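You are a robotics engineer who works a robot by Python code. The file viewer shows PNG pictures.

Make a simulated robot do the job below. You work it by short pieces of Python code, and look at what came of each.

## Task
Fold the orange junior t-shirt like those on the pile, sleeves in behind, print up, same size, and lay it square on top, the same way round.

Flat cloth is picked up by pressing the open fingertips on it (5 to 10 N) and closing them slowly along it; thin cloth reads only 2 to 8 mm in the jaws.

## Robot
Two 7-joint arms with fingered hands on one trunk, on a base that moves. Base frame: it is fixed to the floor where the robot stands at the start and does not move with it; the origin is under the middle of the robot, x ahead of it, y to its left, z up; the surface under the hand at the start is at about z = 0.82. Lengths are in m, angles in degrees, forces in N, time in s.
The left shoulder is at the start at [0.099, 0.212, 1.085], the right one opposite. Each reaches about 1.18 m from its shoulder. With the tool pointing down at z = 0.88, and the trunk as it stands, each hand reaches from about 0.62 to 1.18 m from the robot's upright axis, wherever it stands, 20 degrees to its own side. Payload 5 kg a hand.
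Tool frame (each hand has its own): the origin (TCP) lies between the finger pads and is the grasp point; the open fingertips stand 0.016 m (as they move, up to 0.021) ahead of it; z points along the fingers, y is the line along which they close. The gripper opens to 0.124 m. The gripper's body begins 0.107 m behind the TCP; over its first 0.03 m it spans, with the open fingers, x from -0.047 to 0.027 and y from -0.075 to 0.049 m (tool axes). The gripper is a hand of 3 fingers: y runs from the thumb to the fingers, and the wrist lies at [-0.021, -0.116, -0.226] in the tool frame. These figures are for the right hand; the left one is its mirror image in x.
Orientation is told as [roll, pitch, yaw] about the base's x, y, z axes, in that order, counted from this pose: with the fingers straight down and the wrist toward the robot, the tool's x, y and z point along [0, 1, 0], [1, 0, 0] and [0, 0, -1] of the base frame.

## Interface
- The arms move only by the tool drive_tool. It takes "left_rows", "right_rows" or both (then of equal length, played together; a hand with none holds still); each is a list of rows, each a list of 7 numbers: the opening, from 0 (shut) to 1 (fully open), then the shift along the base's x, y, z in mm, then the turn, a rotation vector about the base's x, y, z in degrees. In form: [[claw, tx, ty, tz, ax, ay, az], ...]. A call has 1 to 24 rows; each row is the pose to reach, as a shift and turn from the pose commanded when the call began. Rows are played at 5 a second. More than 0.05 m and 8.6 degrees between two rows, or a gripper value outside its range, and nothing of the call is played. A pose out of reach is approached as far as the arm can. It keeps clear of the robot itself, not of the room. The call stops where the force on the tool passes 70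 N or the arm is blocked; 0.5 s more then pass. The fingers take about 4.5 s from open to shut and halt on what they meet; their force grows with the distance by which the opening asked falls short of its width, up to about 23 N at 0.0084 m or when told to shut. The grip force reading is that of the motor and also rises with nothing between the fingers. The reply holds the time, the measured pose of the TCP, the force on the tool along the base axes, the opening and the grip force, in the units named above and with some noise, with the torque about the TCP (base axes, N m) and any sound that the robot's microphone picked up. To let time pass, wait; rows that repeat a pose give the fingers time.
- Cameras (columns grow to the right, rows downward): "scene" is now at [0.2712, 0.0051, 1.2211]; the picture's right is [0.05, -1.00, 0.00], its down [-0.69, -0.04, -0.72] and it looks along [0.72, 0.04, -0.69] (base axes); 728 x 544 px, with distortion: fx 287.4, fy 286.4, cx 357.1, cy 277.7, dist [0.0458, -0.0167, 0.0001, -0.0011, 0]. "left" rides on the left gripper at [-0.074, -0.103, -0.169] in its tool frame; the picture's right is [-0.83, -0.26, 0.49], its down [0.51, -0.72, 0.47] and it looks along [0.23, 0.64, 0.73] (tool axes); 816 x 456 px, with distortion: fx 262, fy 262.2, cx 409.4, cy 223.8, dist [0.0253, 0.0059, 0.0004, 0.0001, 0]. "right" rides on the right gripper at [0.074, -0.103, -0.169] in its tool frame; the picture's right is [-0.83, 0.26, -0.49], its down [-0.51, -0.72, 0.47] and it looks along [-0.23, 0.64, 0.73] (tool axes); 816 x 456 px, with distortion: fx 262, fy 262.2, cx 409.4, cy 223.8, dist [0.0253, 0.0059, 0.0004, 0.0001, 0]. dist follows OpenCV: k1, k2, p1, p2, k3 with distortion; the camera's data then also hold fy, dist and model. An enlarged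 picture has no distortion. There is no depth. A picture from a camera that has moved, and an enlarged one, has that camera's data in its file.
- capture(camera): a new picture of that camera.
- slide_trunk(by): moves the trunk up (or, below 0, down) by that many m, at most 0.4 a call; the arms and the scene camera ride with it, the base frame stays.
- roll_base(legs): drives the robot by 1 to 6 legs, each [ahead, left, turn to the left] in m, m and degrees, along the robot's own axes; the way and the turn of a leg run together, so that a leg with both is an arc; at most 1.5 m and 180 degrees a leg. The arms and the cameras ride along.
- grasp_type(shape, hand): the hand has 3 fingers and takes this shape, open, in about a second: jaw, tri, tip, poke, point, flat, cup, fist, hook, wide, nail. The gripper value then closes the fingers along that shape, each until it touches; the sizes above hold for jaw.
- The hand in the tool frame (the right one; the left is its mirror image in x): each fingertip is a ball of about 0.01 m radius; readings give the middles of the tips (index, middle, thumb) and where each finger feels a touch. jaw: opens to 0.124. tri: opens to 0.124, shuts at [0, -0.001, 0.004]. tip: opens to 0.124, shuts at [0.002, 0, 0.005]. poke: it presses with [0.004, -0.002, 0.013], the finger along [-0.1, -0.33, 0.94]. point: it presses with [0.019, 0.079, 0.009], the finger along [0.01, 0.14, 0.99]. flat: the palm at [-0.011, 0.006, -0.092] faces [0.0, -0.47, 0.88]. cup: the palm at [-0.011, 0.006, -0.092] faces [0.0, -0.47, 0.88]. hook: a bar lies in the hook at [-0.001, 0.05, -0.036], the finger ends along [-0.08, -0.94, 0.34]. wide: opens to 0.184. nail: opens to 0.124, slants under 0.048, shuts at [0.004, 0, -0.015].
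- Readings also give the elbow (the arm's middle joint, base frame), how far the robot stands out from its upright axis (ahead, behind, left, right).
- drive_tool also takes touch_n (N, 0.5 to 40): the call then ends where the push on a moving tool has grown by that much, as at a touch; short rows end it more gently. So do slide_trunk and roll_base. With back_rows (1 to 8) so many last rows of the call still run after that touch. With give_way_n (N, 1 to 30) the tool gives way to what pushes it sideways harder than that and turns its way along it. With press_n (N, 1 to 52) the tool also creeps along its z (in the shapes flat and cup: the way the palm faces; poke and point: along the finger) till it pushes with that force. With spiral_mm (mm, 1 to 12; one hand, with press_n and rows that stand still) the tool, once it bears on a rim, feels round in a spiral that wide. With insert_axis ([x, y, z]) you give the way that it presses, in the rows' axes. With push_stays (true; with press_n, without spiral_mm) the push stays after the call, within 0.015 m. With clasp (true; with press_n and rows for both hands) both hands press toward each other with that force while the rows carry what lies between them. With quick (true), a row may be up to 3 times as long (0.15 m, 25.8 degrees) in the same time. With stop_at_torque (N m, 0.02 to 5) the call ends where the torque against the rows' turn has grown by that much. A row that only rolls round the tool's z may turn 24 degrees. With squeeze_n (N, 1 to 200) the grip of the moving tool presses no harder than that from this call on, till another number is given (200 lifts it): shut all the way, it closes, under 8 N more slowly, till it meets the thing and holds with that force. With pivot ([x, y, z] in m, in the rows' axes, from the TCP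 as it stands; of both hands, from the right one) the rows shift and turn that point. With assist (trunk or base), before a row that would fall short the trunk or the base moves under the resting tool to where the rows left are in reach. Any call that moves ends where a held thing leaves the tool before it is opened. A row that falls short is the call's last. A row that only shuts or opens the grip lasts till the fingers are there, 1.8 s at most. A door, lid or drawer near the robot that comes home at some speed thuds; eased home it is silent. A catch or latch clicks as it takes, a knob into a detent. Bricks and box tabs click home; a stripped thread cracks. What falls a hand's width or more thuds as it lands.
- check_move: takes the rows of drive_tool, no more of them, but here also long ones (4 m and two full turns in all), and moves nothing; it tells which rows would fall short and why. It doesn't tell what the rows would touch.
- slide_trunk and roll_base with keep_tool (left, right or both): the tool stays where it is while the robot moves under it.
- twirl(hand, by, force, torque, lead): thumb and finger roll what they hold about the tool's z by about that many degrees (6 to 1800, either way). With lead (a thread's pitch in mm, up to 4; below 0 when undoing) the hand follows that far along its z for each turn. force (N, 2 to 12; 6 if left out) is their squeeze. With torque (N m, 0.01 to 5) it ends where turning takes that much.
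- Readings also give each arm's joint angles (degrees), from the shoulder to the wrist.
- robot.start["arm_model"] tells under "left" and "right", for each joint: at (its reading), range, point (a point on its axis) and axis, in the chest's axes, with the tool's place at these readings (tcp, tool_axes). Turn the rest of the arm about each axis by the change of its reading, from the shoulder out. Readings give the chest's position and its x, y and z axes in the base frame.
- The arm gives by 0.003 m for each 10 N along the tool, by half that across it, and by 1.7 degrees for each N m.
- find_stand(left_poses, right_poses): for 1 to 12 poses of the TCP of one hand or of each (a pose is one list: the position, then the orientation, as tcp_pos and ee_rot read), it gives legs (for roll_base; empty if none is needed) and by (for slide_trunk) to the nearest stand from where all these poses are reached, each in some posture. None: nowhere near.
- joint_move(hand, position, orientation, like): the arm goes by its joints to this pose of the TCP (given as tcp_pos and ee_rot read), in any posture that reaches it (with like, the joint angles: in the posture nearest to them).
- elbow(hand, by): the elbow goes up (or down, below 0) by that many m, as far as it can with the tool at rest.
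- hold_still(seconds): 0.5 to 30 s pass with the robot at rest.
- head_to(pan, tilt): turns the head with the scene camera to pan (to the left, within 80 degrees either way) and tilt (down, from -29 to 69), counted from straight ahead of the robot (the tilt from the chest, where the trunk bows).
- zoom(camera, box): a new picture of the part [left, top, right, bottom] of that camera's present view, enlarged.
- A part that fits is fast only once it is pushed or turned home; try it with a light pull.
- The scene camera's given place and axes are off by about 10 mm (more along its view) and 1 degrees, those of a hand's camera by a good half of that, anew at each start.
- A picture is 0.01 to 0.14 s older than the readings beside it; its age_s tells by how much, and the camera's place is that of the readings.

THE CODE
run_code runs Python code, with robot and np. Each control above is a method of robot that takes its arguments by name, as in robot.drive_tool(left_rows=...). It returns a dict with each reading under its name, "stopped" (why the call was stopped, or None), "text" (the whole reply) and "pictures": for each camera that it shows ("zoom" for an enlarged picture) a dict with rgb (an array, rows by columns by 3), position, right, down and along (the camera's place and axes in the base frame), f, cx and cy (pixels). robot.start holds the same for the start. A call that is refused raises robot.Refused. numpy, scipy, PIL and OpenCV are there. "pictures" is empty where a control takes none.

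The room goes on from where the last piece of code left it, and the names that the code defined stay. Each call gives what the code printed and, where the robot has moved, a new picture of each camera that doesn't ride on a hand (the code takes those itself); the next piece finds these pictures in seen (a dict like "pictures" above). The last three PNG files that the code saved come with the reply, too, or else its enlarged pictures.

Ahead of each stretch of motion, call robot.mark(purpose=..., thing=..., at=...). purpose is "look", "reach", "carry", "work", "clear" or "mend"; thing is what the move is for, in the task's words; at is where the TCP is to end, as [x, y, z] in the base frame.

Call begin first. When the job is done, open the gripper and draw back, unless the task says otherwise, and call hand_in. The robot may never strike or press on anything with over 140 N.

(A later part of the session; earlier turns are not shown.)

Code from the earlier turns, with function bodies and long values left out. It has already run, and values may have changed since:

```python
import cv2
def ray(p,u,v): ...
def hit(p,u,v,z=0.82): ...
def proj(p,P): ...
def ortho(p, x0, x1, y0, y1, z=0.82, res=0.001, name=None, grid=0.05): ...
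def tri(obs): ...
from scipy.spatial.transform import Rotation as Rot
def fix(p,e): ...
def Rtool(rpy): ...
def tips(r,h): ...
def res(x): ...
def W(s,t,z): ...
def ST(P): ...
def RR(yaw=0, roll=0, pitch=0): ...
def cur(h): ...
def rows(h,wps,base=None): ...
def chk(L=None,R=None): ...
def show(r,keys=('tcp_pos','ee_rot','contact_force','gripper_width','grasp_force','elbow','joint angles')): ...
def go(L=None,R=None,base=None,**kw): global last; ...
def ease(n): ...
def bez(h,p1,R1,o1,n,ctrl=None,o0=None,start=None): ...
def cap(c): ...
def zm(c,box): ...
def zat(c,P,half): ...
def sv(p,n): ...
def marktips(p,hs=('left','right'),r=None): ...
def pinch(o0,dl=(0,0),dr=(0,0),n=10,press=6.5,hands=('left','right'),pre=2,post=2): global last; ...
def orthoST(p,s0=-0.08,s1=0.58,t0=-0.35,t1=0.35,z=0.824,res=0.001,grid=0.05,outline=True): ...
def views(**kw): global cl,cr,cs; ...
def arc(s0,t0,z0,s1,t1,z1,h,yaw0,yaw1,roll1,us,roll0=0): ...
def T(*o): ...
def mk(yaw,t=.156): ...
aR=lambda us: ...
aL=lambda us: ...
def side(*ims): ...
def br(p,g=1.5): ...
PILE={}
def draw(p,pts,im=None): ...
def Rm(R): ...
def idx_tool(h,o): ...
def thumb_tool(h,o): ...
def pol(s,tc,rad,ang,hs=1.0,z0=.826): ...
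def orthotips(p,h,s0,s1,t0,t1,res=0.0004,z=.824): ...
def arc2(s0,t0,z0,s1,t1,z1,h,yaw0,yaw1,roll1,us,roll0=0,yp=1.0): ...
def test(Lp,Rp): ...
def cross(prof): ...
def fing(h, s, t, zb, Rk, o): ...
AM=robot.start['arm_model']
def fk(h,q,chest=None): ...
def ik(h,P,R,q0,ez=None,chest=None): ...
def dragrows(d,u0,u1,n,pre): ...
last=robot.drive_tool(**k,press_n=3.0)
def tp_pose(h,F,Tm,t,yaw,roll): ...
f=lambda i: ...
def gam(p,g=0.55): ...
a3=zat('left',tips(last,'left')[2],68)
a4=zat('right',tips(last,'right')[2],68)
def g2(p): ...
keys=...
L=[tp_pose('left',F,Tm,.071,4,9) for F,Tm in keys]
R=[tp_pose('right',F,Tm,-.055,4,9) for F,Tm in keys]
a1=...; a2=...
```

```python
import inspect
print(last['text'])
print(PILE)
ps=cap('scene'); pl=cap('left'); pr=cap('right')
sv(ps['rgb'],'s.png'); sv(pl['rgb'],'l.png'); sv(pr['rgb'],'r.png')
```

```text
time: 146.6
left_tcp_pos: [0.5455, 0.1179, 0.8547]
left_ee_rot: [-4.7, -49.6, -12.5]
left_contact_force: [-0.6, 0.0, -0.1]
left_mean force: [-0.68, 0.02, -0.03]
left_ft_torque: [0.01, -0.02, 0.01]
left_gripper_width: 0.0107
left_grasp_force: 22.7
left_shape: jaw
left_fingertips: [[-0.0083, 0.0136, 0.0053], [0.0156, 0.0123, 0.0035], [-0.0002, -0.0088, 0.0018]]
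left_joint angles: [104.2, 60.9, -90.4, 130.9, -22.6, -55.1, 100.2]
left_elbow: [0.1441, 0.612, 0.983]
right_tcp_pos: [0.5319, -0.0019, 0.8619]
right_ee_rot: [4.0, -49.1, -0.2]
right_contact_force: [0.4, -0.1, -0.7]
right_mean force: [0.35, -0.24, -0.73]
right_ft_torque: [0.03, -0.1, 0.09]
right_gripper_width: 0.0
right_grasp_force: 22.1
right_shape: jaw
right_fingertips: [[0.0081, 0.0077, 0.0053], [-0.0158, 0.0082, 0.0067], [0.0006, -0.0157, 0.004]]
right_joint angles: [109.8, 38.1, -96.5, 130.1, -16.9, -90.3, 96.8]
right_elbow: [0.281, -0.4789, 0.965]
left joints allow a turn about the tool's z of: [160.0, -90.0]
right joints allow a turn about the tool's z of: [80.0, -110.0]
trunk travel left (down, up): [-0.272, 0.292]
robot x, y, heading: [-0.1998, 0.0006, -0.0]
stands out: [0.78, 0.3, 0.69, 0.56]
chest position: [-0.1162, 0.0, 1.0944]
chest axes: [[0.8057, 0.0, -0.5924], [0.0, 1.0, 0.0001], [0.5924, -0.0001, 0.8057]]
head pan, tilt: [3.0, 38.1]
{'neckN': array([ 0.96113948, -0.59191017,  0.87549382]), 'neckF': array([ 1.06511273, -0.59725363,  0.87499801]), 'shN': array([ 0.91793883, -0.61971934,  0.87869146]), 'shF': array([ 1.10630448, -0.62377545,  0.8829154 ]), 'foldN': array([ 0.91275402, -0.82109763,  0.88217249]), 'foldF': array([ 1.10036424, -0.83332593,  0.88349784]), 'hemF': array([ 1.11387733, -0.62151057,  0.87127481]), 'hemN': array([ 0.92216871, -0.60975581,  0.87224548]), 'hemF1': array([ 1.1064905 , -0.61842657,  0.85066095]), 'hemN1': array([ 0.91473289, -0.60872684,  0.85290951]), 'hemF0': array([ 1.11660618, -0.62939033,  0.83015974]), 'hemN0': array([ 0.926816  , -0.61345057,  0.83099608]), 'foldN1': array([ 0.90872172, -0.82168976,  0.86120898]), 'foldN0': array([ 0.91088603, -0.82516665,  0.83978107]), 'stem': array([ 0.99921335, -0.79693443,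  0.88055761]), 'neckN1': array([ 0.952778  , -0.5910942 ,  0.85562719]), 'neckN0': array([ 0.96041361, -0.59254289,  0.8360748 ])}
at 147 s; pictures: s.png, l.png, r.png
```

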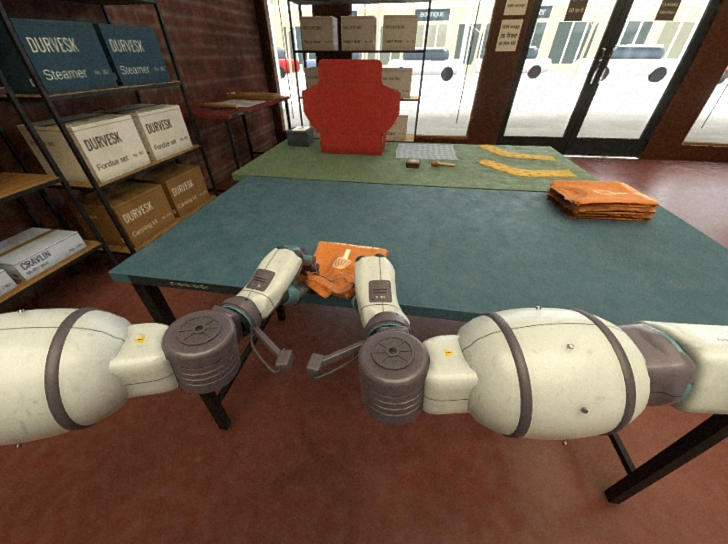

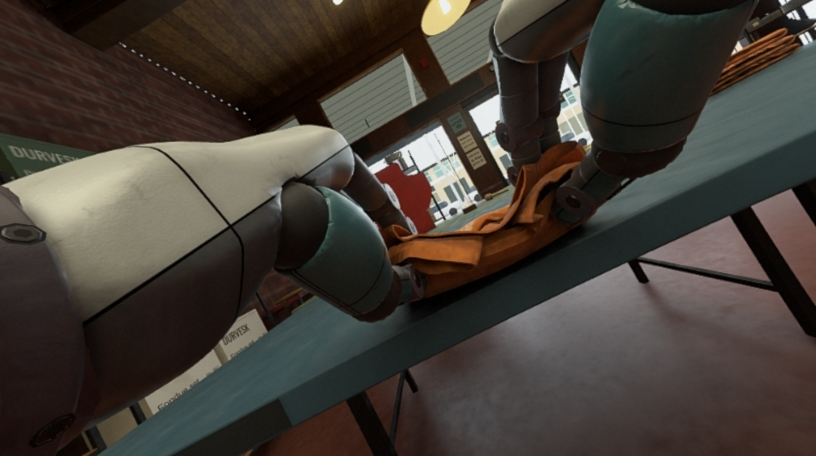

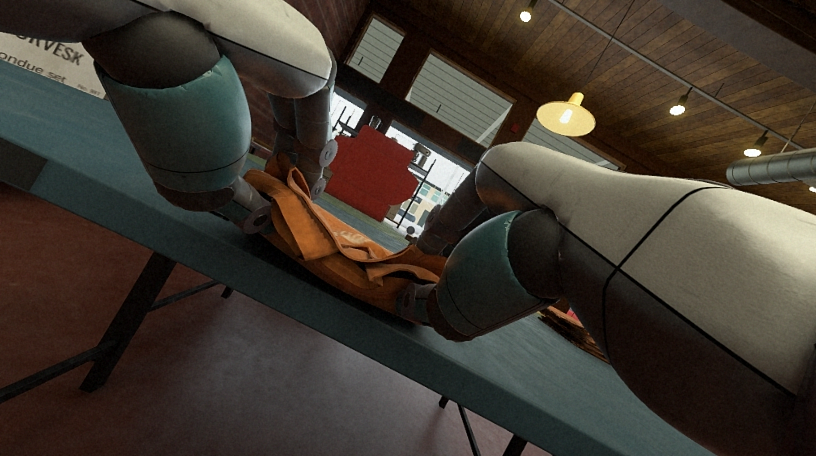

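```python
print(AM['left']['range']); print(AM['right']['range'])
angP=-92.5
AP=np.array([np.cos(np.radians(angP)),np.sin(np.radians(angP))]); BP=np.array([-AP[1],AP[0]])
HP=np.array([1.0135,-0.603])
def WP(s,t,z): return np.r_[HP+s*AP+t*BP,z]
def RP(yaw=0,roll=0,pitch=0,a=None):
    a=angP if a is None else a
    return (Rot.from_euler('z',a,degrees=True)*Rot.from_euler('y',pitch,degrees=True)*Rot.from_euler('x',roll,degrees=True)*Rot.from_euler('z',yaw,degrees=True))
def chest_at(x,y,hd,dz=0):
    Rz=Rot.from_euler('z',hd,degrees=True).as_matrix()
    cp=np.array(last['chest position']); ca=np.array(last['chest axes']).T
    b=np.array(last['robot x, y, heading']); R0=Rot.from_euler('z',b[2],degrees=True).as_matrix()
    return Rz@R0.T@(cp-np.r_[b[:2],0])+np.r_[x,y,dz], Rz@R0.T@ca
def segd(a,b,c,d):
    u=np.linspace(0,1,15)[:,None]; P=a+(b-a)*u; Q=c+(d-c)*u
    return np.min(np.linalg.norm(P[:,None]-Q[None],axis=2))
qL=np.array(last['left_joint angles']); qR=np.array(last['right_joint angles'])
PLf=WP(0.047,0.063,0.903); PRf=WP(0.047,-0.057,0.908)
res=[]
for y in [0.0,-0.1,-0.2,-0.3,-0.4]:
  for clr in [0.36]:
    x=0.537+0.1175*(y-0.05)-clr
    for hd in [-20,-35,-50,-65]:
        ch=chest_at(x,y,hd)
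        a=ik('left',PLf,RP(-4,-9,-45),qL,1.0,ch); b=ik('right',PRf,RP(4,9,-45),qR,1.0,ch)
        d=segd(a[3][3],a[3][5],b[3][3],b[3][5])
        print(round(x,2),y,hd,'L',np.round(a[0]),round(a[1]*1000),round(a[2]),np.round(a[3][3],2),'R',np.round(b[0]),round(b[1]*1000),round(b[2]),np.round(b[3][3],2),'d',round(d,3))
def pose(P,R): return list(P)+list(R.as_euler('xyz',degrees=True))
print(robot.find_stand(left_poses=[pose(PLf,RP(-4,-9,-45))],right_poses=[pose(PRf,RP(4,9,-45))])['text'])
```

```text
[[-66.0, 170.0], [-23.0, 147.0], [-147.0, 147.0], [2.0, 144.0], [-164.0, 164.0], [-115.0, 115.0], [-172.0, 172.0]]
[[-66.0, 170.0], [-23.0, 147.0], [-147.0, 147.0], [2.0, 144.0], [-164.0, 164.0], [-115.0, 115.0], [-172.0, 172.0]]
0.17 0.0 -20 L [119. -13. -86.   9. -10.  49.  88.] 37 12 [ 0.72 -0.12  1.03] R [ 114.   33.  -84.   83.   -1. -112.   98.] 0 0 [ 0.5  -0.59  1.  ] d 0.12
0.17 0.0 -35 L [118.   4. -70.   9. -26.  59.  91.] 11 4 [ 0.76 -0.16  1.03] R [ 116.   12.  -86.   70.   -2. -105.   97.] 0 0 [ 0.48 -0.55  1.  ] d 0.13
0.17 0.0 -50 L [113.  34. -71.  35. -24.  52.  97.] 0 0 [ 0.84 -0.1   1.  ] R [116. -11. -86.  53.  -4. -96.  96.] 0 0 [ 0.46 -0.48  1.  ] d 0.171
0.17 0.0 -65 L [106.  59. -67.  51. -19.  47.  97.] 0 0 [ 0.87 -0.08  1.  ] R [116. -21. -90.  55.  -2. -84.  98.] 30 10 [ 0.39 -0.48  1.01] d 0.256
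0.16 -0.1 -20 L [120.  -7. -98.   9.   2.  61.  88.] 16 5 [ 0.73 -0.18  1.03] R [  94.   19.  -52.   84.  -35. -113.   76.] 0 0 [ 0.52 -0.59  0.85] d 0.113
0.16 -0.1 -35 L [115.  20. -71.  31. -26.  58.  96.] 0 0 [ 0.81 -0.14  1.  ] R [ 113.    5.  -82.   71.   -8. -113.   95.] 0 0 [ 0.5  -0.6   0.98] d 0.152
0.16 -0.1 -50 L [111.  47. -73.  52. -19.  49.  97.] 0 0 [ 0.86 -0.09  1.  ] R [ 115.  -17.  -87.   54.   -4. -104.   97.] 0 0 [ 0.48 -0.54  1.  ] d 0.179
0.16 -0.1 -65 L [ 97.  69. -60.  62. -18.  48.  97.] 0 0 [ 0.87 -0.08  1.  ] R [115. -21. -90.  66.  -4. -90.  99.] 42 15 [ 0.37 -0.58  1.  ] d 0.287
0.15 -0.2 -20 L [119.  -1. -79.   9. -18.  72.  90.] 1 0 [ 0.75 -0.24  1.03] R [  89.    6.  -44.   83.  -51. -113.   68.] 0 0 [ 0.53 -0.59  0.81] d 0.096
0.15 -0.2 -35 L [114.  34. -76.  47. -20.  55.  96.] 0 0 [ 0.82 -0.12  1.  ] R [  99.   -8.  -62.   69.  -37. -113.   79.] 0 0 [ 0.51 -0.59  0.88] d 0.159
0.15 -0.2 -50 L [107.  58. -70.  60. -18.  51.  97.] 0 0 [ 0.84 -0.1   1.  ] R [ 116.  -21.  -90.   59.   -1. -109.   99.] 9 3 [ 0.48 -0.61  1.  ] d 0.193
0.15 -0.2 -65 L [ 77.  77. -40.  67. -17.  51.  96.] 0 0 [ 0.84 -0.1   1.  ] R [112. -21. -90.  75.  -6. -92.  99.] 61 22 [ 0.36 -0.68  0.98] d 0.322
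0.14 -0.3 -20 L [115.  17. -74.  35. -24.  66.  95.] 0 0 [ 0.77 -0.19  1.  ] R [  86.   -6.  -42.   78.  -63. -113.   66.] 0 0 [ 0.54 -0.59  0.8 ] d 0.121
0.14 -0.3 -35 L [112.  44. -75.  55. -18.  58.  96.] 0 0 [ 0.81 -0.14  1.  ] R [  94.  -20.  -56.   64.  -51. -113.   76.] 0 0 [ 0.52 -0.6   0.86] d 0.151
0.14 -0.3 -50 L [101.  66. -64.  65. -17.  56.  96.] 0 0 [ 0.82 -0.12  1.  ] R [ 115.  -21.  -90.   69.   -2. -111.  100.] 32 12 [ 0.47 -0.71  0.99] d 0.235
0.14 -0.3 -65 L [ 36.  80.   1.  70. -17.  57.  95.] 0 0 [ 0.81 -0.13  1.  ] R [109. -21. -90.  83.  -9. -92.  98.] 85 30 [ 0.35 -0.77  0.95] d 0.359
0.12 -0.4 -20 L [114.  27. -76.  42. -21.  69.  94.] 0 0 [ 0.76 -0.21  1.  ] R [  85.  -18.  -40.   70.  -72. -113.   67.] 0 0 [ 0.54 -0.6   0.81] d 0.111
0.12 -0.4 -35 L [110.  52. -73.  58. -18.  63.  95.] 0 0 [ 0.79 -0.17  1.  ] R [ 137.  -21. -115.   66.   47. -113.  125.] 14 9 [ 0.55 -0.71  1.15] d 0.176
0.12 -0.4 -50 L [ 90.  73. -53.  66. -17.  62.  95.] 0 0 [ 0.79 -0.16  1.  ] R [ 113.  -21.  -90.   78.   -3. -110.  102.] 61 22 [ 0.45 -0.8   0.98] d 0.28
0.12 -0.4 -65 L [ 168.   99. -136.   69.   -9.   64.   90.] 0 0 [ 0.78 -0.18  1.03] R [103. -21. -90.  89. -16. -88.  97.] 112 40 [ 0.33 -0.85  0.91] d 0.395
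legs: [[0.6, -0.3, 0.0]]
by: -0.1
at 147 s; pictures: scene
```

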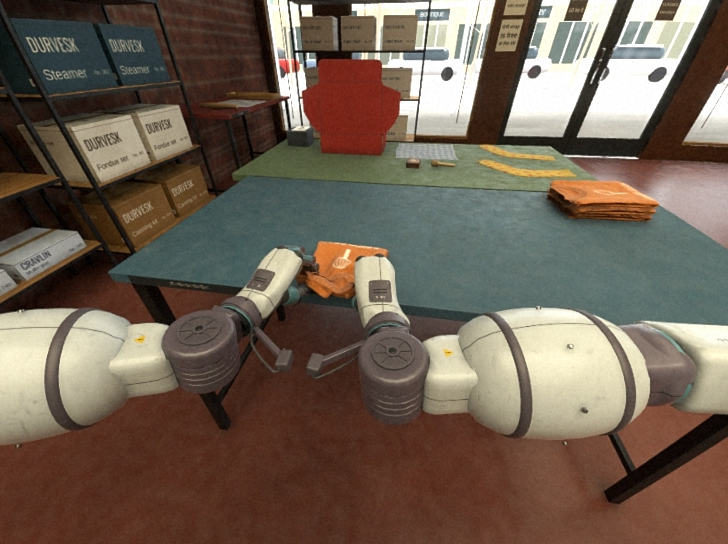

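```python
def pair(s,tc,z,pitch,Wf=WP,Rf=RP,half=0.0602):
    return (Wf(s,tc+half,z-0.0035),Rf(-4,-9,pitch)),(Wf(s,tc-half,z+0.0035),Rf(4,9,pitch))
keys=[(0.21,1.12,-30),(0.14,1.0,-38),(0.047,0.905,-47),(-0.04,0.91,-47),(-0.06,1.0,-40)]
for (x,y,hd) in [(0.17,-0.05,-47),(0.18,-0.08,-47),(0.19,-0.05,-50),(0.18,-0.12,-44),(0.2,0.0,-50)]:
    ch=chest_at(x,y,hd); print(x,y,hd,'clr',round((0.537+0.1175*(y-0.05)-x)*0.993,3))
    for s,z,p in keys:
        l,r=pair(s,0.003,z,p)
        a=ik('left',l[0],l[1],qL,1.0+(z-0.9)*0.4,ch); b=ik('right',r[0],r[1],qR,0.98+(z-0.9)*0.4,ch)
        d=segd(a[3][3],a[3][5],b[3][3],b[3][5])
        print('  ',s,z,'L',np.round(a[0]),round(a[1]*1000),round(a[2]),np.round(a[3][3],2),'R',np.round(b[0]),round(b[1]*1000),round(b[2]),np.round(b[3][3],2),'d',round(d,3))
def rel(P,R,x,y,hd):
    b=np.array(last['robot x, y, heading']); Q=Rot.from_euler('z',b[2]-hd,degrees=True)
    return Q.apply(P-np.r_[x,y,0])+np.r_[b[:2],0],Q*R
st=(0.18,-0.08,-47)
Lp=[];Rp=[]
l,r=pair(0.10,0.008,1.12,-30,W,RR); Lp.append((*l,0)); Rp.append((*r,0))
for s,z,p in keys:
    l,r=pair(s,0.003,z,p); Lp.append((*rel(*l,*st),0)); Rp.append((*rel(*r,*st),0))
test(Lp,Rp)
```

```text
0.17 -0.05 -47 clr 0.353
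   0.21 1.12 L [135.  10. -80.   9. -41.  55. 119.] 29 10 [ 0.75 -0.29  1.16] R [121. -15. -32.  39. -26. -85.  63.] 0 0 [ 0.5  -0.51  1.07] d 0.151
   0.14 1.0 L [126.  15. -75.   9. -32.  63. 104.] 3 1 [ 0.78 -0.26  1.09] R [117.  -6. -68.  55.  -7. -95.  83.] 0 0 [ 0.46 -0.55  1.02] d 0.137
   0.047 0.905 L [114.  37. -77.  43. -15.  50.  93.] 0 0 [ 0.85 -0.09  1.  ] R [ 113.   -9.  -84.   59.   -9. -103.   94.] 0 0 [ 0.47 -0.53  0.98] d 0.177
   -0.04 0.91 L [112.  48. -77.  56. -13.  48.  93.] 0 0 [0.87 0.   1.  ] R [ 113.  -14.  -85.   61.   -9. -110.   95.] 0 0 [ 0.5  -0.49  0.98] d 0.182
   -0.06 1.0 L [117.  50. -71.  60. -33.  51. 114.] 0 0 [0.87 0.02 1.04] R [ 117.  -15.  -75.   63.   -7. -113.   87.] 0 0 [ 0.51 -0.49  1.02] d 0.185
0.18 -0.08 -47 clr 0.339
   0.21 1.12 L [135.  12. -80.   9. -41.  60. 119.] 18 6 [ 0.77 -0.31  1.16] R [122. -10. -46.  47. -14. -93.  67.] 0 0 [ 0.49 -0.56  1.07] d 0.151
   0.14 1.0 L [119.  26. -58.  32. -52.  57. 116.] 0 0 [ 0.84 -0.21  1.04] R [ 117.   -5.  -71.   60.   -5. -100.   84.] 0 0 [ 0.47 -0.59  1.02] d 0.172
   0.047 0.905 L [113.  42. -78.  52. -13.  46.  93.] 0 0 [ 0.87 -0.08  1.  ] R [ 114.   -9.  -85.   63.   -9. -107.   95.] 0 0 [ 0.48 -0.56  0.98] d 0.186
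   -0.04 0.91 L [110.  53. -76.  62. -13.  46.  94.] 0 0 [0.88 0.01 1.  ] R [ 110.  -15.  -82.   64.  -15. -113.   91.] 0 0 [ 0.5  -0.51  0.96] d 0.187
   -0.06 1.0 L [116.  55. -71.  65. -32.  50. 115.] 0 0 [0.88 0.02 1.04] R [ 134.  -15.  -99.   66.   28. -113.  107.] 0 0 [ 0.52 -0.52  1.14] d 0.19
0.19 -0.05 -50 clr 0.333
   0.21 1.12 L [136.  13. -85.   9. -36.  58. 119.] 18 6 [ 0.77 -0.3   1.16] R [121. -15. -38.  42. -21. -87.  64.] 0 0 [ 0.5  -0.52  1.07] d 0.155
   0.14 1.0 L [119.  27. -58.  33. -52.  56. 116.] 0 0 [ 0.84 -0.2   1.04] R [117.  -7. -70.  57.  -6. -96.  83.] 0 0 [ 0.46 -0.56  1.02] d 0.177
   0.047 0.905 L [112.  44. -77.  53. -13.  44.  93.] 0 0 [ 0.88 -0.07  1.  ] R [ 113.  -10.  -85.   61.   -9. -104.   94.] 0 0 [ 0.48 -0.53  0.98] d 0.192
   -0.04 0.91 L [110.  55. -75.  64. -13.  44.  94.] 0 0 [0.89 0.02 1.  ] R [ 113.  -15.  -87.   63.   -9. -111.   95.] 0 0 [ 0.5  -0.5   0.98] d 0.193
   -0.06 1.0 L [116.  57. -71.  67. -33.  48. 116.] 0 0 [0.89 0.03 1.04] R [ 127.  -16.  -89.   65.   13. -113.   98.] 0 0 [ 0.51 -0.5   1.09] d 0.196
0.18 -0.12 -44 clr 0.335
   0.21 1.12 L [135.  10. -76.   9. -44.  64. 119.] 12 4 [ 0.77 -0.33  1.17] R [ 122.   -4.  -53.   56.   -7. -100.   71.] 0 0 [ 0.49 -0.63  1.07] d 0.148
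   0.14 1.0 L [119.  28. -64.  39. -46.  55. 117.] 0 0 [ 0.85 -0.2   1.04] R [ 118.   -2.  -73.   66.   -4. -106.   86.] 0 0 [ 0.48 -0.64  1.02] d 0.179
   0.047 0.905 L [113.  43. -78.  55. -13.  47.  93.] 0 0 [ 0.87 -0.08  1.  ] R [ 114.   -7.  -86.   67.   -8. -112.   95.] 0 0 [ 0.5  -0.6   0.98] d 0.186
   -0.04 0.91 L [111.  53. -77.  64. -13.  47.  93.] 0 0 [0.87 0.01 1.  ] R [ 100.  -16.  -69.   67.  -36. -113.   80.] 0 0 [ 0.51 -0.51  0.89] d 0.184
   -0.06 1.0 L [116.  55. -72.  67. -32.  51. 114.] 0 0 [0.87 0.02 1.04] R [ 141.  -16. -107.   68.   42. -113.  115.] 0 0 [ 0.53 -0.53  1.19] d 0.187
0.2 0.0 -50 clr 0.329
   0.21 1.12 L [136.  10. -90.   9. -31.  52. 120.] 30 10 [ 0.77 -0.27  1.16] R [121. -17. -26.  36. -31. -80.  60.] 0 0 [ 0.51 -0.46  1.08] d 0.159
   0.14 1.0 L [126.  15. -78.   9. -30.  60. 105.] 1 0 [ 0.8  -0.24  1.09] R [117.  -5. -68.  55.  -7. -92.  82.] 0 0 [ 0.46 -0.52  1.02] d 0.149
   0.047 0.905 L [114.  38. -78.  46. -14.  45.  93.] 0 0 [ 0.88 -0.07  1.  ] R [ 114.   -7.  -84.   61.   -9. -100.   94.] 0 0 [ 0.47 -0.51  0.98] d 0.191
   -0.04 0.91 L [111.  50. -77.  60. -13.  43.  94.] 0 0 [0.9  0.03 1.  ] R [ 114.  -11.  -86.   65.   -8. -108.   94.] 0 0 [ 0.49 -0.48  0.98] d 0.197
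   -0.06 1.0 L [117.  52. -72.  63. -35.  46. 117.] 0 0 [0.9  0.04 1.04] R [ 117.  -13.  -76.   66.   -6. -111.   87.] 0 0 [ 0.5  -0.47  1.02] d 0.2
['left hand would fall short: row 2, 3 (row 2: the arm is stretched; short by 0.031 m and 4.0 degrees; another posture of the arm reaches the last pose; with assist the robot looks for a place from which the rows are in reach)']
at 147 s; pictures: scene
```

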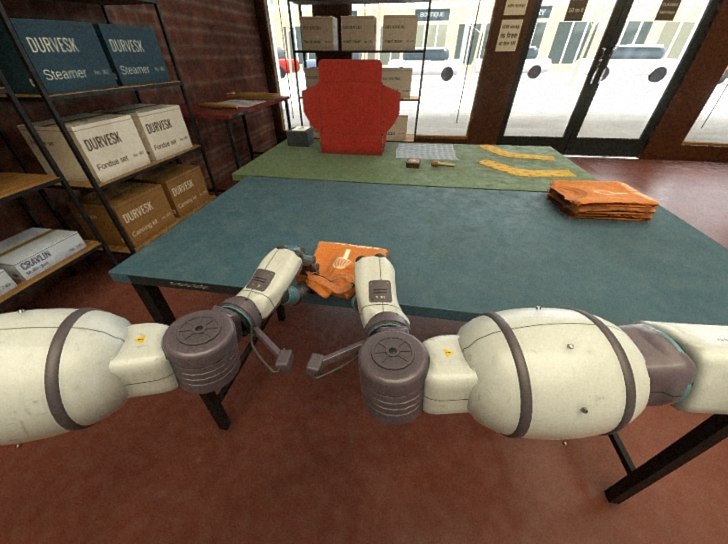

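```python
keys=[(0.205,1.10,-45),(0.13,0.99,-45),(0.047,0.905,-47),(-0.03,0.91,-47)]
out=[]
for y in [-0.05,-0.1,-0.15,-0.2]:
  for clr in [0.31,0.33]:
    x=0.537+0.1175*(y-0.05)-clr/0.993
    for hd in [-44,-48,-52]:
      ch=chest_at(x,y,hd); mg=[]
      for s,z,p in keys:
        l,r=pair(s,0.003,z,p)
        a=ik('left',l[0],l[1],qL,1.0+(z-0.9)*0.4,ch); b=ik('right',r[0],r[1],qR,0.98+(z-0.9)*0.4,ch)
        mg.append([a[0][3],b[0][1],b[0][5],b[3][3][2],(a[1]+b[1])*1000,segd(a[3][3],a[3][5],b[3][3],b[3][5])])
      mg=np.array(mg); print(round(x,3),y,hd,clr,'Lj4',round(mg[:,0].min()),'Rj2',round(mg[:,1].min()),'Rj6',round(mg[:,2].min()),'Rez',mg[:,3].round(2),'err',round(mg[:,4].max()),'d',mg[:,5].min().round(3))
```

```text
0.213 -0.05 -44 0.31 Lj4 9 Rj2 -6 Rj6 -113 Rez [1.06 1.02 0.98 0.91] err 8 d 0.154
0.213 -0.05 -48 0.31 Lj4 9 Rj2 -10 Rj6 -113 Rez [1.06 1.02 0.98 0.94] err 2 d 0.154
0.213 -0.05 -52 0.31 Lj4 25 Rj2 -14 Rj6 -112 Rez [1.06 1.02 0.98 0.98] err 0 d 0.176
0.193 -0.05 -44 0.33 Lj4 9 Rj2 -7 Rj6 -113 Rez [1.06 1.02 0.98 0.95] err 14 d 0.148
0.193 -0.05 -48 0.33 Lj4 9 Rj2 -11 Rj6 -112 Rez [1.06 1.02 0.98 0.98] err 8 d 0.149
0.193 -0.05 -52 0.33 Lj4 9 Rj2 -17 Rj6 -109 Rez [1.06 1.02 0.98 0.98] err 3 d 0.149
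0.207 -0.1 -44 0.31 Lj4 25 Rj2 -11 Rj6 -113 Rez [1.06 1.02 0.95 0.87] err 0 d 0.171
0.207 -0.1 -48 0.31 Lj4 34 Rj2 -15 Rj6 -113 Rez [1.06 1.02 0.98 0.9 ] err 0 d 0.186
0.207 -0.1 -52 0.31 Lj4 41 Rj2 -19 Rj6 -113 Rez [1.06 1.02 0.98 0.93] err 0 d 0.194
0.187 -0.1 -44 0.33 Lj4 9 Rj2 -12 Rj6 -113 Rez [1.06 1.02 0.98 0.9 ] err 3 d 0.144
0.187 -0.1 -48 0.33 Lj4 22 Rj2 -16 Rj6 -113 Rez [1.06 1.02 0.98 0.94] err 0 d 0.162
0.187 -0.1 -52 0.33 Lj4 32 Rj2 -21 Rj6 -112 Rez [1.06 1.02 0.98 0.98] err 0 d 0.179
0.201 -0.15 -44 0.31 Lj4 40 Rj2 -17 Rj6 -113 Rez [1.06 1.02 0.9  0.85] err 0 d 0.189
0.201 -0.15 -48 0.31 Lj4 46 Rj2 -21 Rj6 -113 Rez [1.06 1.02 0.93 0.88] err 0 d 0.193
0.201 -0.15 -52 0.31 Lj4 50 Rj2 -21 Rj6 -113 Rez [1.06 1.02 0.98 0.91] err 6 d 0.199
0.181 -0.15 -44 0.33 Lj4 31 Rj2 -18 Rj6 -113 Rez [1.06 1.02 0.93 0.88] err 0 d 0.173
0.181 -0.15 -48 0.33 Lj4 38 Rj2 -21 Rj6 -113 Rez [1.06 1.02 0.98 0.91] err 1 d 0.183
0.181 -0.15 -52 0.33 Lj4 44 Rj2 -21 Rj6 -113 Rez [1.06 1.02 0.98 0.97] err 9 d 0.189
0.195 -0.2 -44 0.31 Lj4 49 Rj2 -21 Rj6 -113 Rez [1.06 0.95 0.87 0.85] err 2 d 0.192
0.195 -0.2 -48 0.31 Lj4 54 Rj2 -21 Rj6 -113 Rez [1.06 1.09 0.89 0.87] err 8 d 0.194
0.195 -0.2 -52 0.31 Lj4 57 Rj2 -21 Rj6 -113 Rez [1.06 1.02 0.93 0.91] err 15 d 0.198
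0.175 -0.2 -44 0.33 Lj4 43 Rj2 -21 Rj6 -113 Rez [1.06 1.01 0.9  0.87] err 4 d 0.184
0.175 -0.2 -48 0.33 Lj4 48 Rj2 -21 Rj6 -113 Rez [1.06 1.02 0.93 0.9 ] err 10 d 0.185
0.175 -0.2 -52 0.33 Lj4 52 Rj2 -21 Rj6 -113 Rez [1.06 1.02 0.99 0.97] err 20 d 0.193
at 147 s; pictures: none, as the robot has not moved
```

```python
l,r=pair(0.09,0.008,1.115,-42,W,RR)
cl,cr=pair(0.02,0.008,1.02,-42,W,RR)
n=14
Lp=bez('left',l[0],l[1],0,n,ctrl=cl[0],o0=0); Rp=bez('right',r[0],r[1],0,n,ctrl=cr[0],o0=0)
if test(Lp,Rp):
    robot.mark(purpose='carry',thing='folded orange junior t-shirt',at=list(map(float,(l[0]+r[0])/2)))
    go(Lp,Rp)
    pl=cap('left'); pr=cap('right'); sv(pl['rgb'],'l.png'); sv(pr['rgb'],'r.png')
    z=zat('scene',(l[0]+r[0])/2+[0,0,-0.1],70); sv(z['rgb'],'z.png')
    print(last['text'])
```

```text
['every row is in reach']
t 149.9 stopped None
  left tcp_pos=[0.6344, 0.108, 1.1115] ee_rot=[-5.4, -42.6, -12.1] contact_force=[-0.3, 0.2, -0.2] gripper_width=0.0092 grasp_force=23.2 elbow=[0.2008, 0.5821, 1.1322] joint angles=[135.0, 54.8, -85.5, 119.6, 29.6, -52.1, 75.9] st [0.09  0.069]
  right tcp_pos=[0.6203, -0.0115, 1.1181] ee_rot=[5.7, -42.8, -1.7] contact_force=[0.4, -0.2, -0.7] gripper_width=0.0 grasp_force=23.1 elbow=[0.3001, -0.474, 1.112] joint angles=[129.3, 37.4, -77.7, 119.8, 21.0, -82.9, 81.7] st [ 0.0899 -0.0514]
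   ["left joints allow a turn about the tool's z of: [40.0, -110.0]", "right joints allow a turn about the tool's z of: [90.0, -250.0]"]
time: 149.9
left_tcp_pos: [0.6344, 0.108, 1.1115]
left_ee_rot: [-5.4, -42.6, -12.1]
left_contact_force: [-0.3, 0.2, -0.2]
left_ft_torque: [0.0, 0.02, 0.01]
left_gripper_width: 0.0092
left_grasp_force: 23.2
left_shape: jaw
left_fingertips: [[-0.01, 0.0141, 0.0051], [0.0156, 0.013, 0.0041], [-0.0018, -0.0103, 0.0018]]
left_joint angles: [135.0, 54.8, -85.5, 119.6, 29.6, -52.1, 75.9]
left_elbow: [0.2008, 0.5821, 1.1322]
right_tcp_pos: [0.6203, -0.0115, 1.1181]
right_ee_rot: [5.7, -42.8, -1.7]
right_contact_force: [0.4, -0.2, -0.7]
right_ft_torque: [0.03, -0.03, 0.09]
right_gripper_width: 0.0
right_grasp_force: 23.1
right_shape: jaw
right_fingertips: [[0.0081, 0.0077, 0.0053], [-0.0158, 0.0082, 0.0067], [0.0005, -0.0154, 0.0044]]
right_joint angles: [129.3, 37.4, -77.7, 119.8, 21.0, -82.9, 81.7]
right_elbow: [0.3001, -0.474, 1.112]
left joints allow a turn about the tool's z of: [40.0, -110.0]
right joints allow a turn about the tool's z of: [90.0, -250.0]
trunk travel left (down, up): [-0.272, 0.292]
robot x, y, heading: [-0.1998, 0.0006, -0.0]
stands out: [0.87, 0.3, 0.66, 0.55]
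chest position: [-0.1166, -0.0, 1.0955]
chest axes: [[0.8062, -0.0001, -0.5916], [0.0, 1.0, -0.0001], [0.5916, 0.0001, 0.8062]]
head pan, tilt: [3.0, 38.1]
at 150 s; pictures: scene, l.png, r.png, z.png
```

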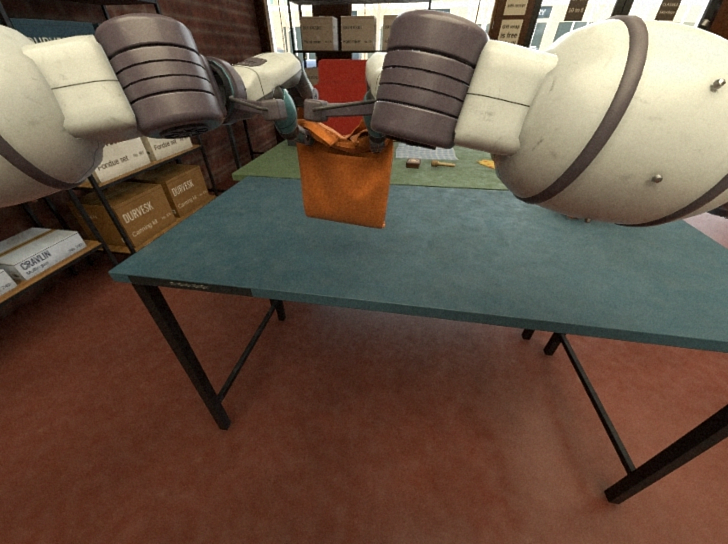

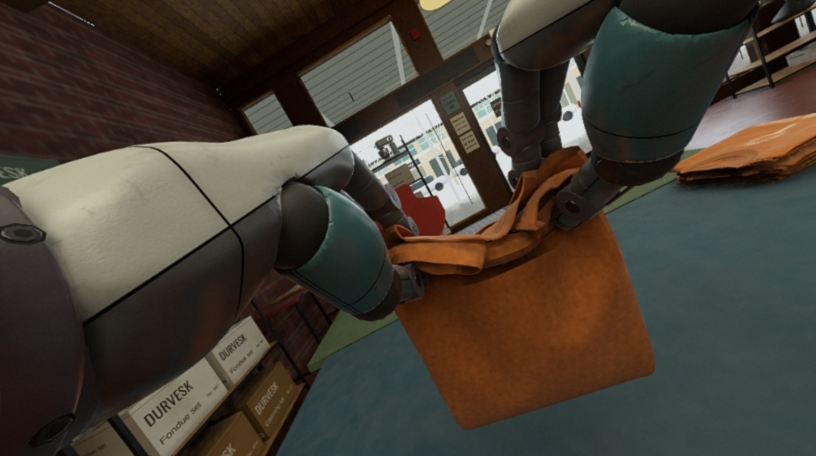

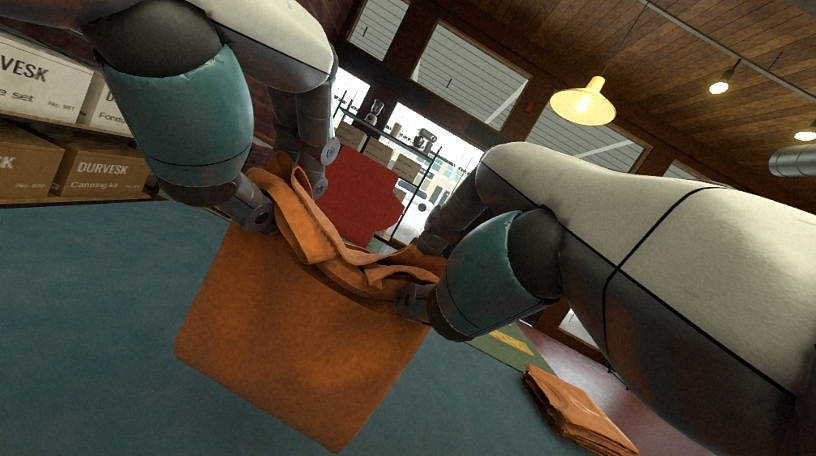

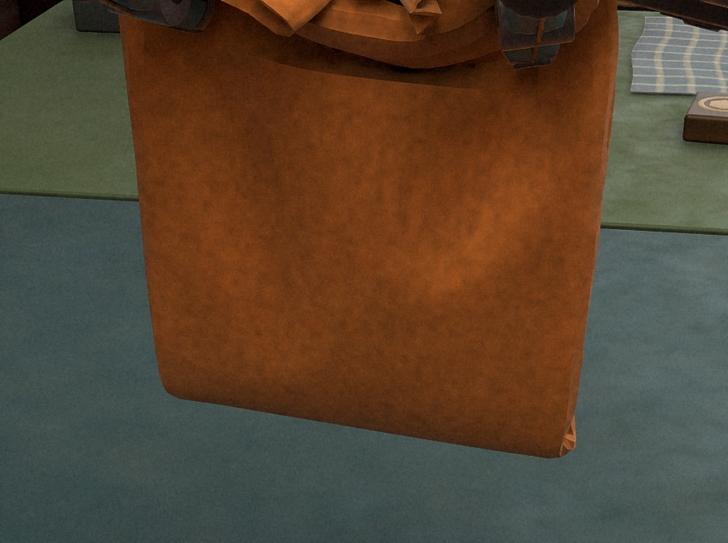

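```python
cL=T((pl,466,429),(pr,175,354),(z,168,397)); cR=T((pl,654,372),(pr,337,452),(z,565,457))
print(cL,cR)
uL=T((pl,397,308),(pr,232,222)); uR=T((pl,604,212),(pr,426,328)); print(uL,uR)
```

```text
(array([0.1269, 0.1031, 0.9394]), [np.float64(0.0023), np.float64(0.0023), np.float64(0.0013)]) (array([ 0.1088, -0.0702,  0.9346]), [np.float64(0.0025), np.float64(0.0028), np.float64(0.0003)])
(array([0.1005, 0.0942, 1.0894]), [np.float64(0.0), np.float64(0.0)]) (array([ 0.0714, -0.0696,  1.0959]), [np.float64(0.0011), np.float64(0.0011)])
at 150 s; pictures: none, as the robot has not moved
```

```python
d=np.array([0.21,-0.07])-np.array(last['robot x, y, heading'][:2]); th=np.radians(-52)
V=np.array([[np.sin(th),-(1-np.cos(th))],[1-np.cos(th),np.sin(th)]])/th
al=np.linalg.solve(V,d); print(al)
robot.mark(purpose='carry',thing='folded orange junior t-shirt',at=[0.756,-0.693,1.115])
last=robot.roll_base(legs=[[float(al[0]),float(al[1]),-52]]); print(last['text'])
pl=cap('left'); pr=cap('right'); sv(pl['rgb'],'l.png'); sv(pr['rgb'],'r.png')
z=zat('scene',np.array([1.01,-0.715,0.87]),70); sv(z['rgb'],'z.png')
```

```text
[0.41331452 0.12027522]
time: 153.9
left_tcp_pos: [0.8064, -0.6572, 1.112]
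left_ee_rot: [-5.4, -42.6, -63.9]
left_contact_force: [-0.5, 0.4, -0.2]
left_ft_torque: [-0.02, -0.02, 0.05]
left_gripper_width: 0.009
left_grasp_force: 23.5
left_shape: jaw
left_fingertips: [[-0.01, 0.0141, 0.0051], [0.0161, 0.0122, 0.0031], [-0.0025, -0.0101, 0.0022]]
left_joint angles: [135.1, 54.8, -85.4, 119.7, 29.6, -52.2, 75.9]
left_elbow: [0.912, -0.023, 1.1318]
right_tcp_pos: [0.7033, -0.7203, 1.119]
right_ee_rot: [5.7, -42.5, -53.5]
right_contact_force: [0.1, -0.1, -1.0]
right_ft_torque: [-0.06, -0.09, 0.07]
right_gripper_width: 0.0
right_grasp_force: 22.5
right_shape: jaw
right_fingertips: [[0.0071, 0.0078, 0.0053], [-0.0158, 0.0082, 0.0067], [-0.001, -0.0144, 0.0032]]
right_joint angles: [129.5, 37.4, -77.4, 119.8, 21.5, -83.0, 81.4]
right_elbow: [0.1429, -0.7541, 1.113]
trunk travel left (down, up): [-0.271, 0.292]
robot x, y, heading: [0.2057, -0.0664, -52.0]
stands out: [0.87, 0.3, 0.66, 0.56]
chest position: [0.2577, -0.1334, 1.0946]
chest axes: [[0.498, -0.6334, -0.5922], [0.7861, 0.6181, 0.0], [0.366, -0.4655, 0.8058]]
head pan, tilt: [3.0, 38.1]
at 154 s; pictures: scene, l.png, r.png, z.png
```

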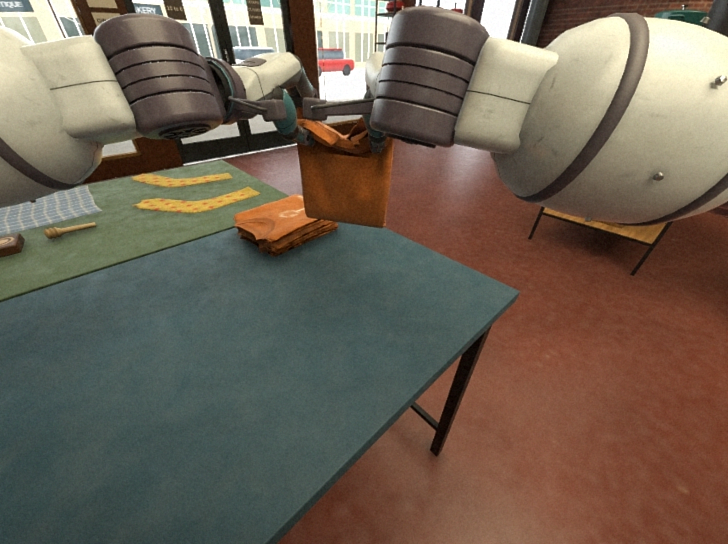

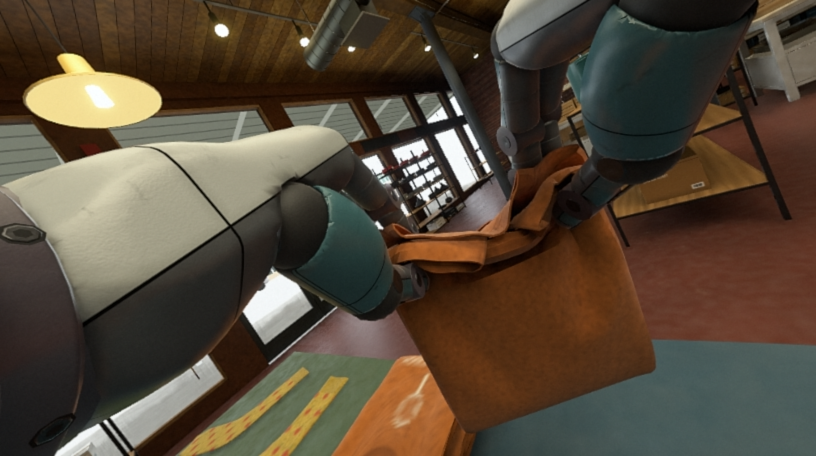

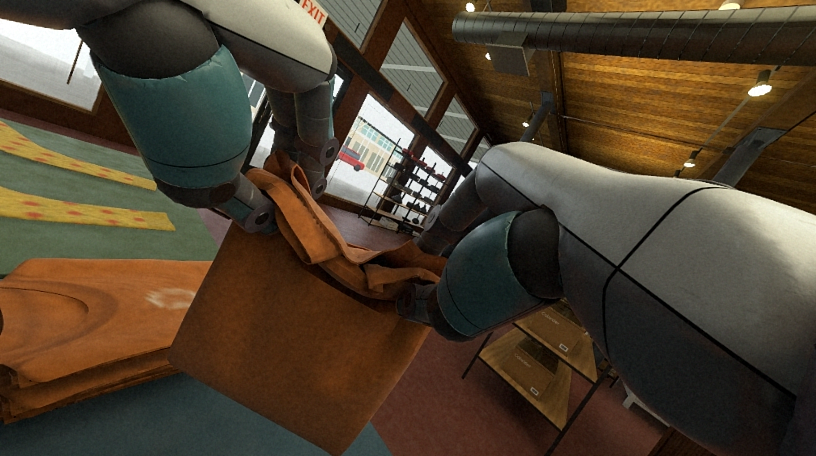

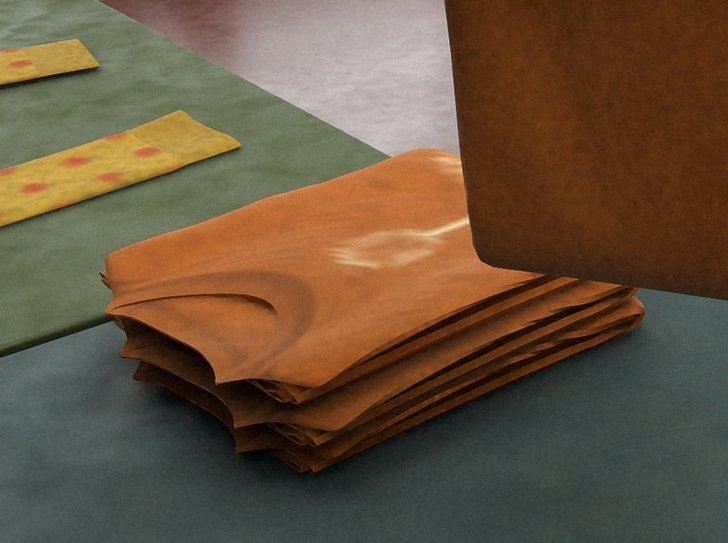

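```python
Zp=z; PLp=pl; PRp=pr
def overlay(p,name,keys=None,scale=1):
    im=np.ascontiguousarray(p['rgb']).copy()
    if scale!=1: im=cv2.resize(im,None,fx=scale,fy=scale,interpolation=cv2.INTER_CUBIC)
    for k,P in PILE.items():
        uv=proj(p,np.array([P]))[0]
        if np.all(np.abs(uv)<3000):
            cv2.circle(im,tuple(int(round(a*scale)) for a in uv),3,(0,255,255),-1); cv2.putText(im,k,tuple(int(a*scale)+4 for a in uv),0,0.4,(255,255,255),1)
    sv(im,name)
overlay(z,'z.png',scale=1.5); overlay(pr,'r.png',scale=1.5)
for k,uv in dict(neckN=(217,383),neckF=(106,312),shN=(316,388),shF=(106,262),neckN1=(235,428),neckN0=(236,453),foldN0=(644,312),stem=(470,220)).items():
    P=hit(z,*uv,PILE[k][2]); print(k,np.round(P,4),np.round((P-PILE[k])*1000,1))
```

```text
neckN [ 0.96   -0.593   0.8755] [-1.1 -1.1  0. ]
neckF [ 1.0638 -0.5977  0.875 ] [-1.4 -0.4  0. ]
shN [ 0.9166 -0.6171  0.8787] [-1.3  2.6  0. ]
shF [ 1.0987 -0.6207  0.8829] [-7.6  3.1  0. ]
neckN1 [ 0.9506 -0.5915  0.8556] [-2.2 -0.4  0. ]
neckN0 [ 0.9609 -0.5944  0.8361] [ 0.5 -1.9  0. ]
foldN0 [ 0.908  -0.8219  0.8398] [-2.9  3.2  0. ]
stem [ 0.9996 -0.7819  0.8806] [ 0.4 15.1  0. ]
at 154 s; pictures: z.png, r.png
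```

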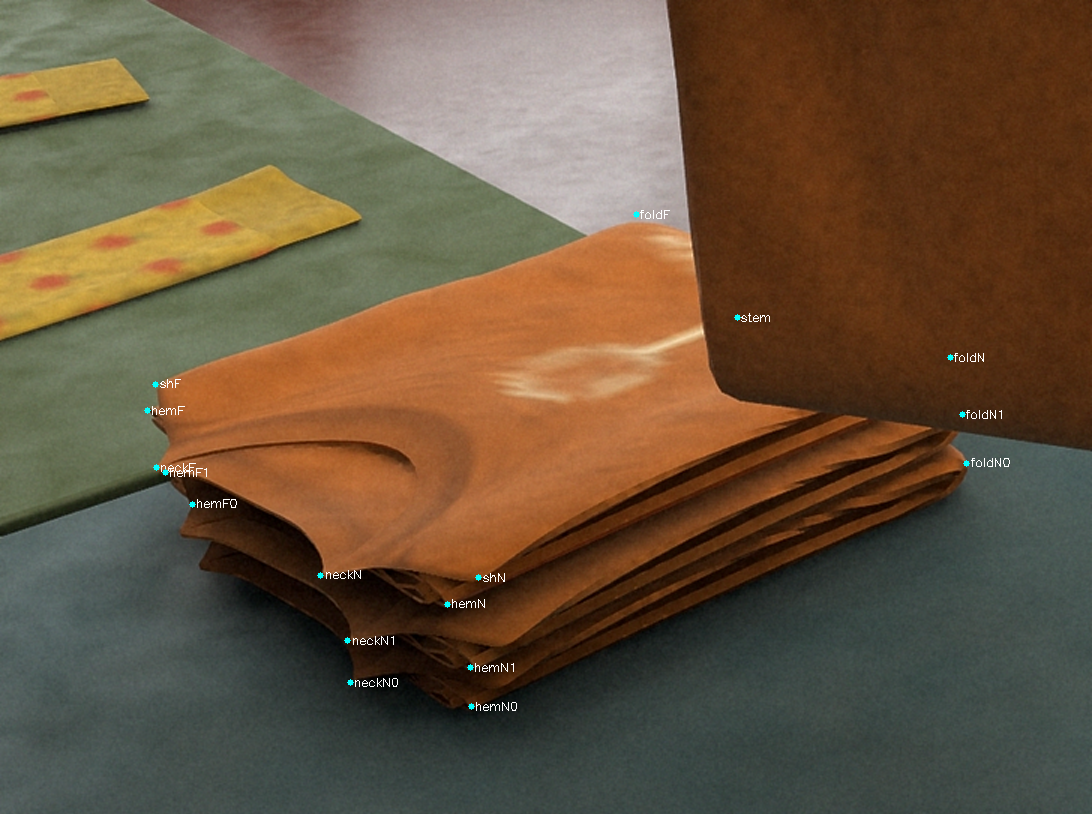

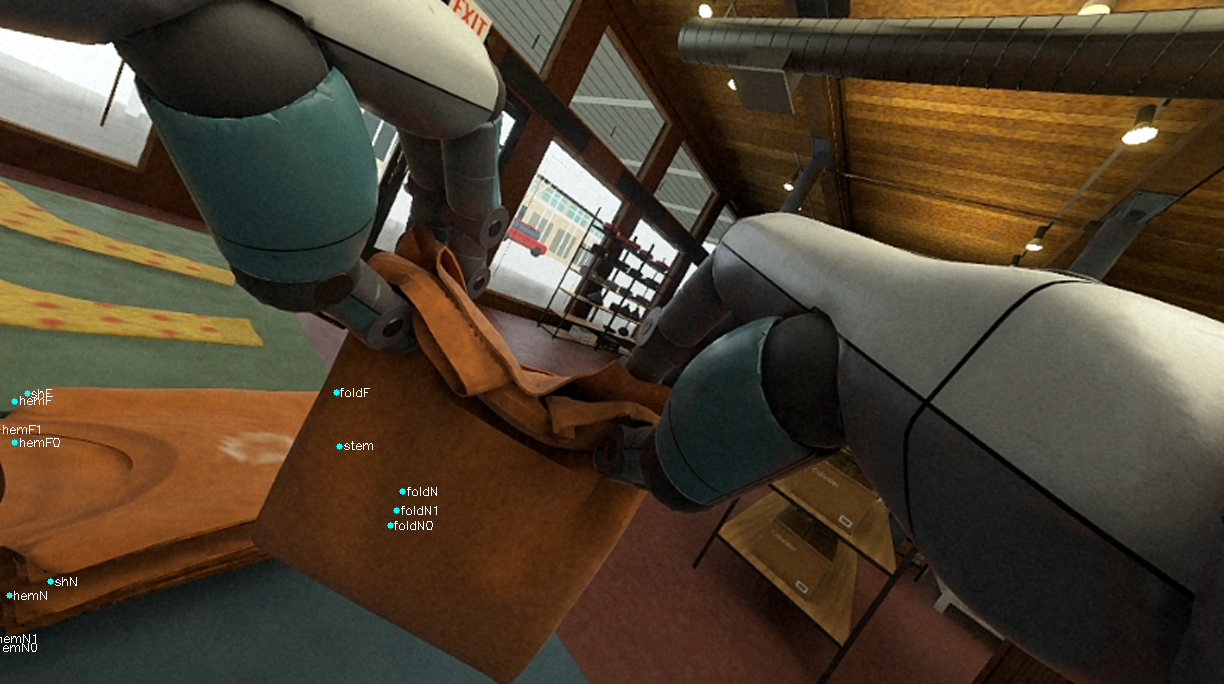

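```python
H0,A,B,ang0=HP.copy(),AP.copy(),BP.copy(),angP
for k in PILE: print(k,np.round(ST(PILE[k]),3),end='; ')
def pairC(C,a,pitch,half=0.0602):
    b=np.array([-np.sin(np.radians(a)),np.cos(np.radians(a)),0])
    return (C+b*half+[0,0,-0.0035],RP(-4,-9,pitch,a)),(C-b*half+[0,0,0.0035],RP(4,9,pitch,a))
def pairpath(C1,a1,p1,n,C0,a0,p0,ctrl=None,o=0):
    c=(C0+C1)/2 if ctrl is None else np.array(ctrl); L_=[];R_=[]
    for u in ease(n):
        u=min(u,1.0); l,r=pairC((1-u)**2*C0+2*u*(1-u)*c+u*u*C1,a0+(a1-a0)*u,p0+(p1-p0)*u); L_.append((*l,o)); R_.append((*r,o))
    return L_,R_
C0=(cur('left')[0]+cur('right')[0])/2; dd=cur('left')[0]-cur('right')[0]; a0=np.degrees(np.arctan2(dd[1],dd[0]))-90; print(C0,a0,np.linalg.norm(dd[:2]))
C1=W(0.205,-0.006,1.085)
Lp,Rp=pairpath(C1,angP,-45,16,C0,a0,-42,ctrl=np.r_[(C0[:2]+C1[:2])/2+[0.04,0.02],1.125])
L2,R2=pairpath(W(0.052,0,0.907),angP,-47,6,C1,angP,-45,ctrl=W(0.10,-0.003,1.02))
print(test(Lp+L2,Rp+R2))
```

```text
neckN [-0.009 -0.053]; neckF [-0.008  0.051]; shN [ 0.021 -0.095]; shF [0.017 0.094]; foldN [ 0.222 -0.091]; foldF [0.226 0.097]; hemF [0.014 0.101]; hemN [ 0.011 -0.091]; hemF1 [0.011 0.094]; hemN1 [ 0.01  -0.098]; hemF0 [0.022 0.104]; hemN0 [ 0.014 -0.086]; foldN1 [ 0.223 -0.095]; foldN0 [ 0.226 -0.093]; stem [ 0.194 -0.006]; neckN1 [-0.009 -0.061]; neckN0 [-0.008 -0.053]; [ 0.75485 -0.68875  1.1155 ] -58.53223570649129 0.12087687950968952
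['every row is in reach']
True
at 155 s; pictures: scene
```

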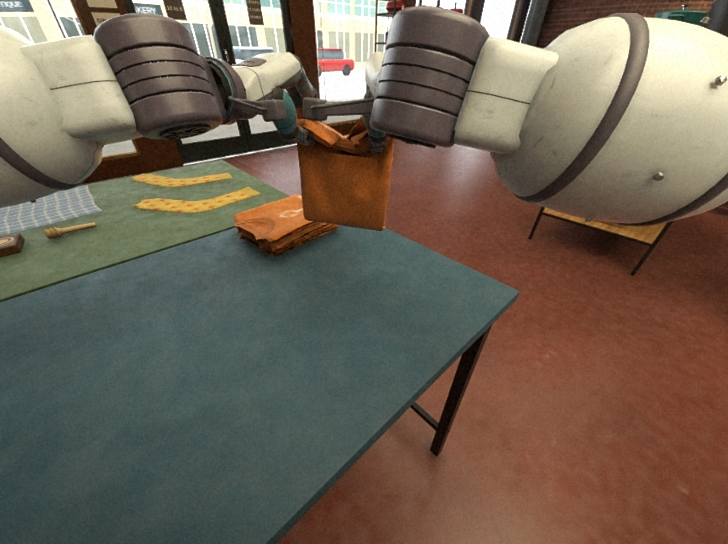

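```python
robot.mark(purpose='carry',thing='folded orange junior t-shirt',at=list(map(float,C1)))
go(Lp,Rp)
pl=cap('left'); pr=cap('right'); sv(pl['rgb'],'l.png'); sv(pr['rgb'],'r.png')
z=zat('scene',W(0.16,0,0.95),70); sv(z['rgb'],'z.png')
print(last['left_fingertips'],last['right_fingertips'])
```

```text
t 159.3 stopped None
  left tcp_pos=[1.0582, -0.8101, 1.0814] ee_rot=[-4.9, -45.6, -97.9] contact_force=[-0.8, 0.5, -0.5] gripper_width=0.009 grasp_force=23.3 elbow=[0.8592, -0.2378, 1.074] joint angles=[122.9, 28.0, -62.0, 35.2, 135.5, -49.9, -63.6] st [0.205  0.0537]
  right tcp_pos=[0.9379, -0.8043, 1.0886] ee_rot=[5.3, -45.6, -87.0] contact_force=[0.3, -0.5, -0.6] gripper_width=0.0 grasp_force=22.4 elbow=[0.4449, -0.6101, 1.1181] joint angles=[130.0, -3.4, -85.4, 58.5, 7.9, -93.7, 88.5] st [ 0.2044 -0.0667]
   ["left joints allow a turn about the tool's z of: [10.0, -40.0]", "right joints allow a turn about the tool's z of: [40.0, -140.0]"]
[[-0.01, 0.0141, 0.0051], [0.015, 0.0124, 0.0033], [-0.0025, -0.0101, 0.0022]] [[0.0071, 0.0078, 0.0053], [-0.0158, 0.0082, 0.0067], [-0.001, -0.0144, 0.0032]]
at 160 s; pictures: scene, l.png, r.png, z.png
```

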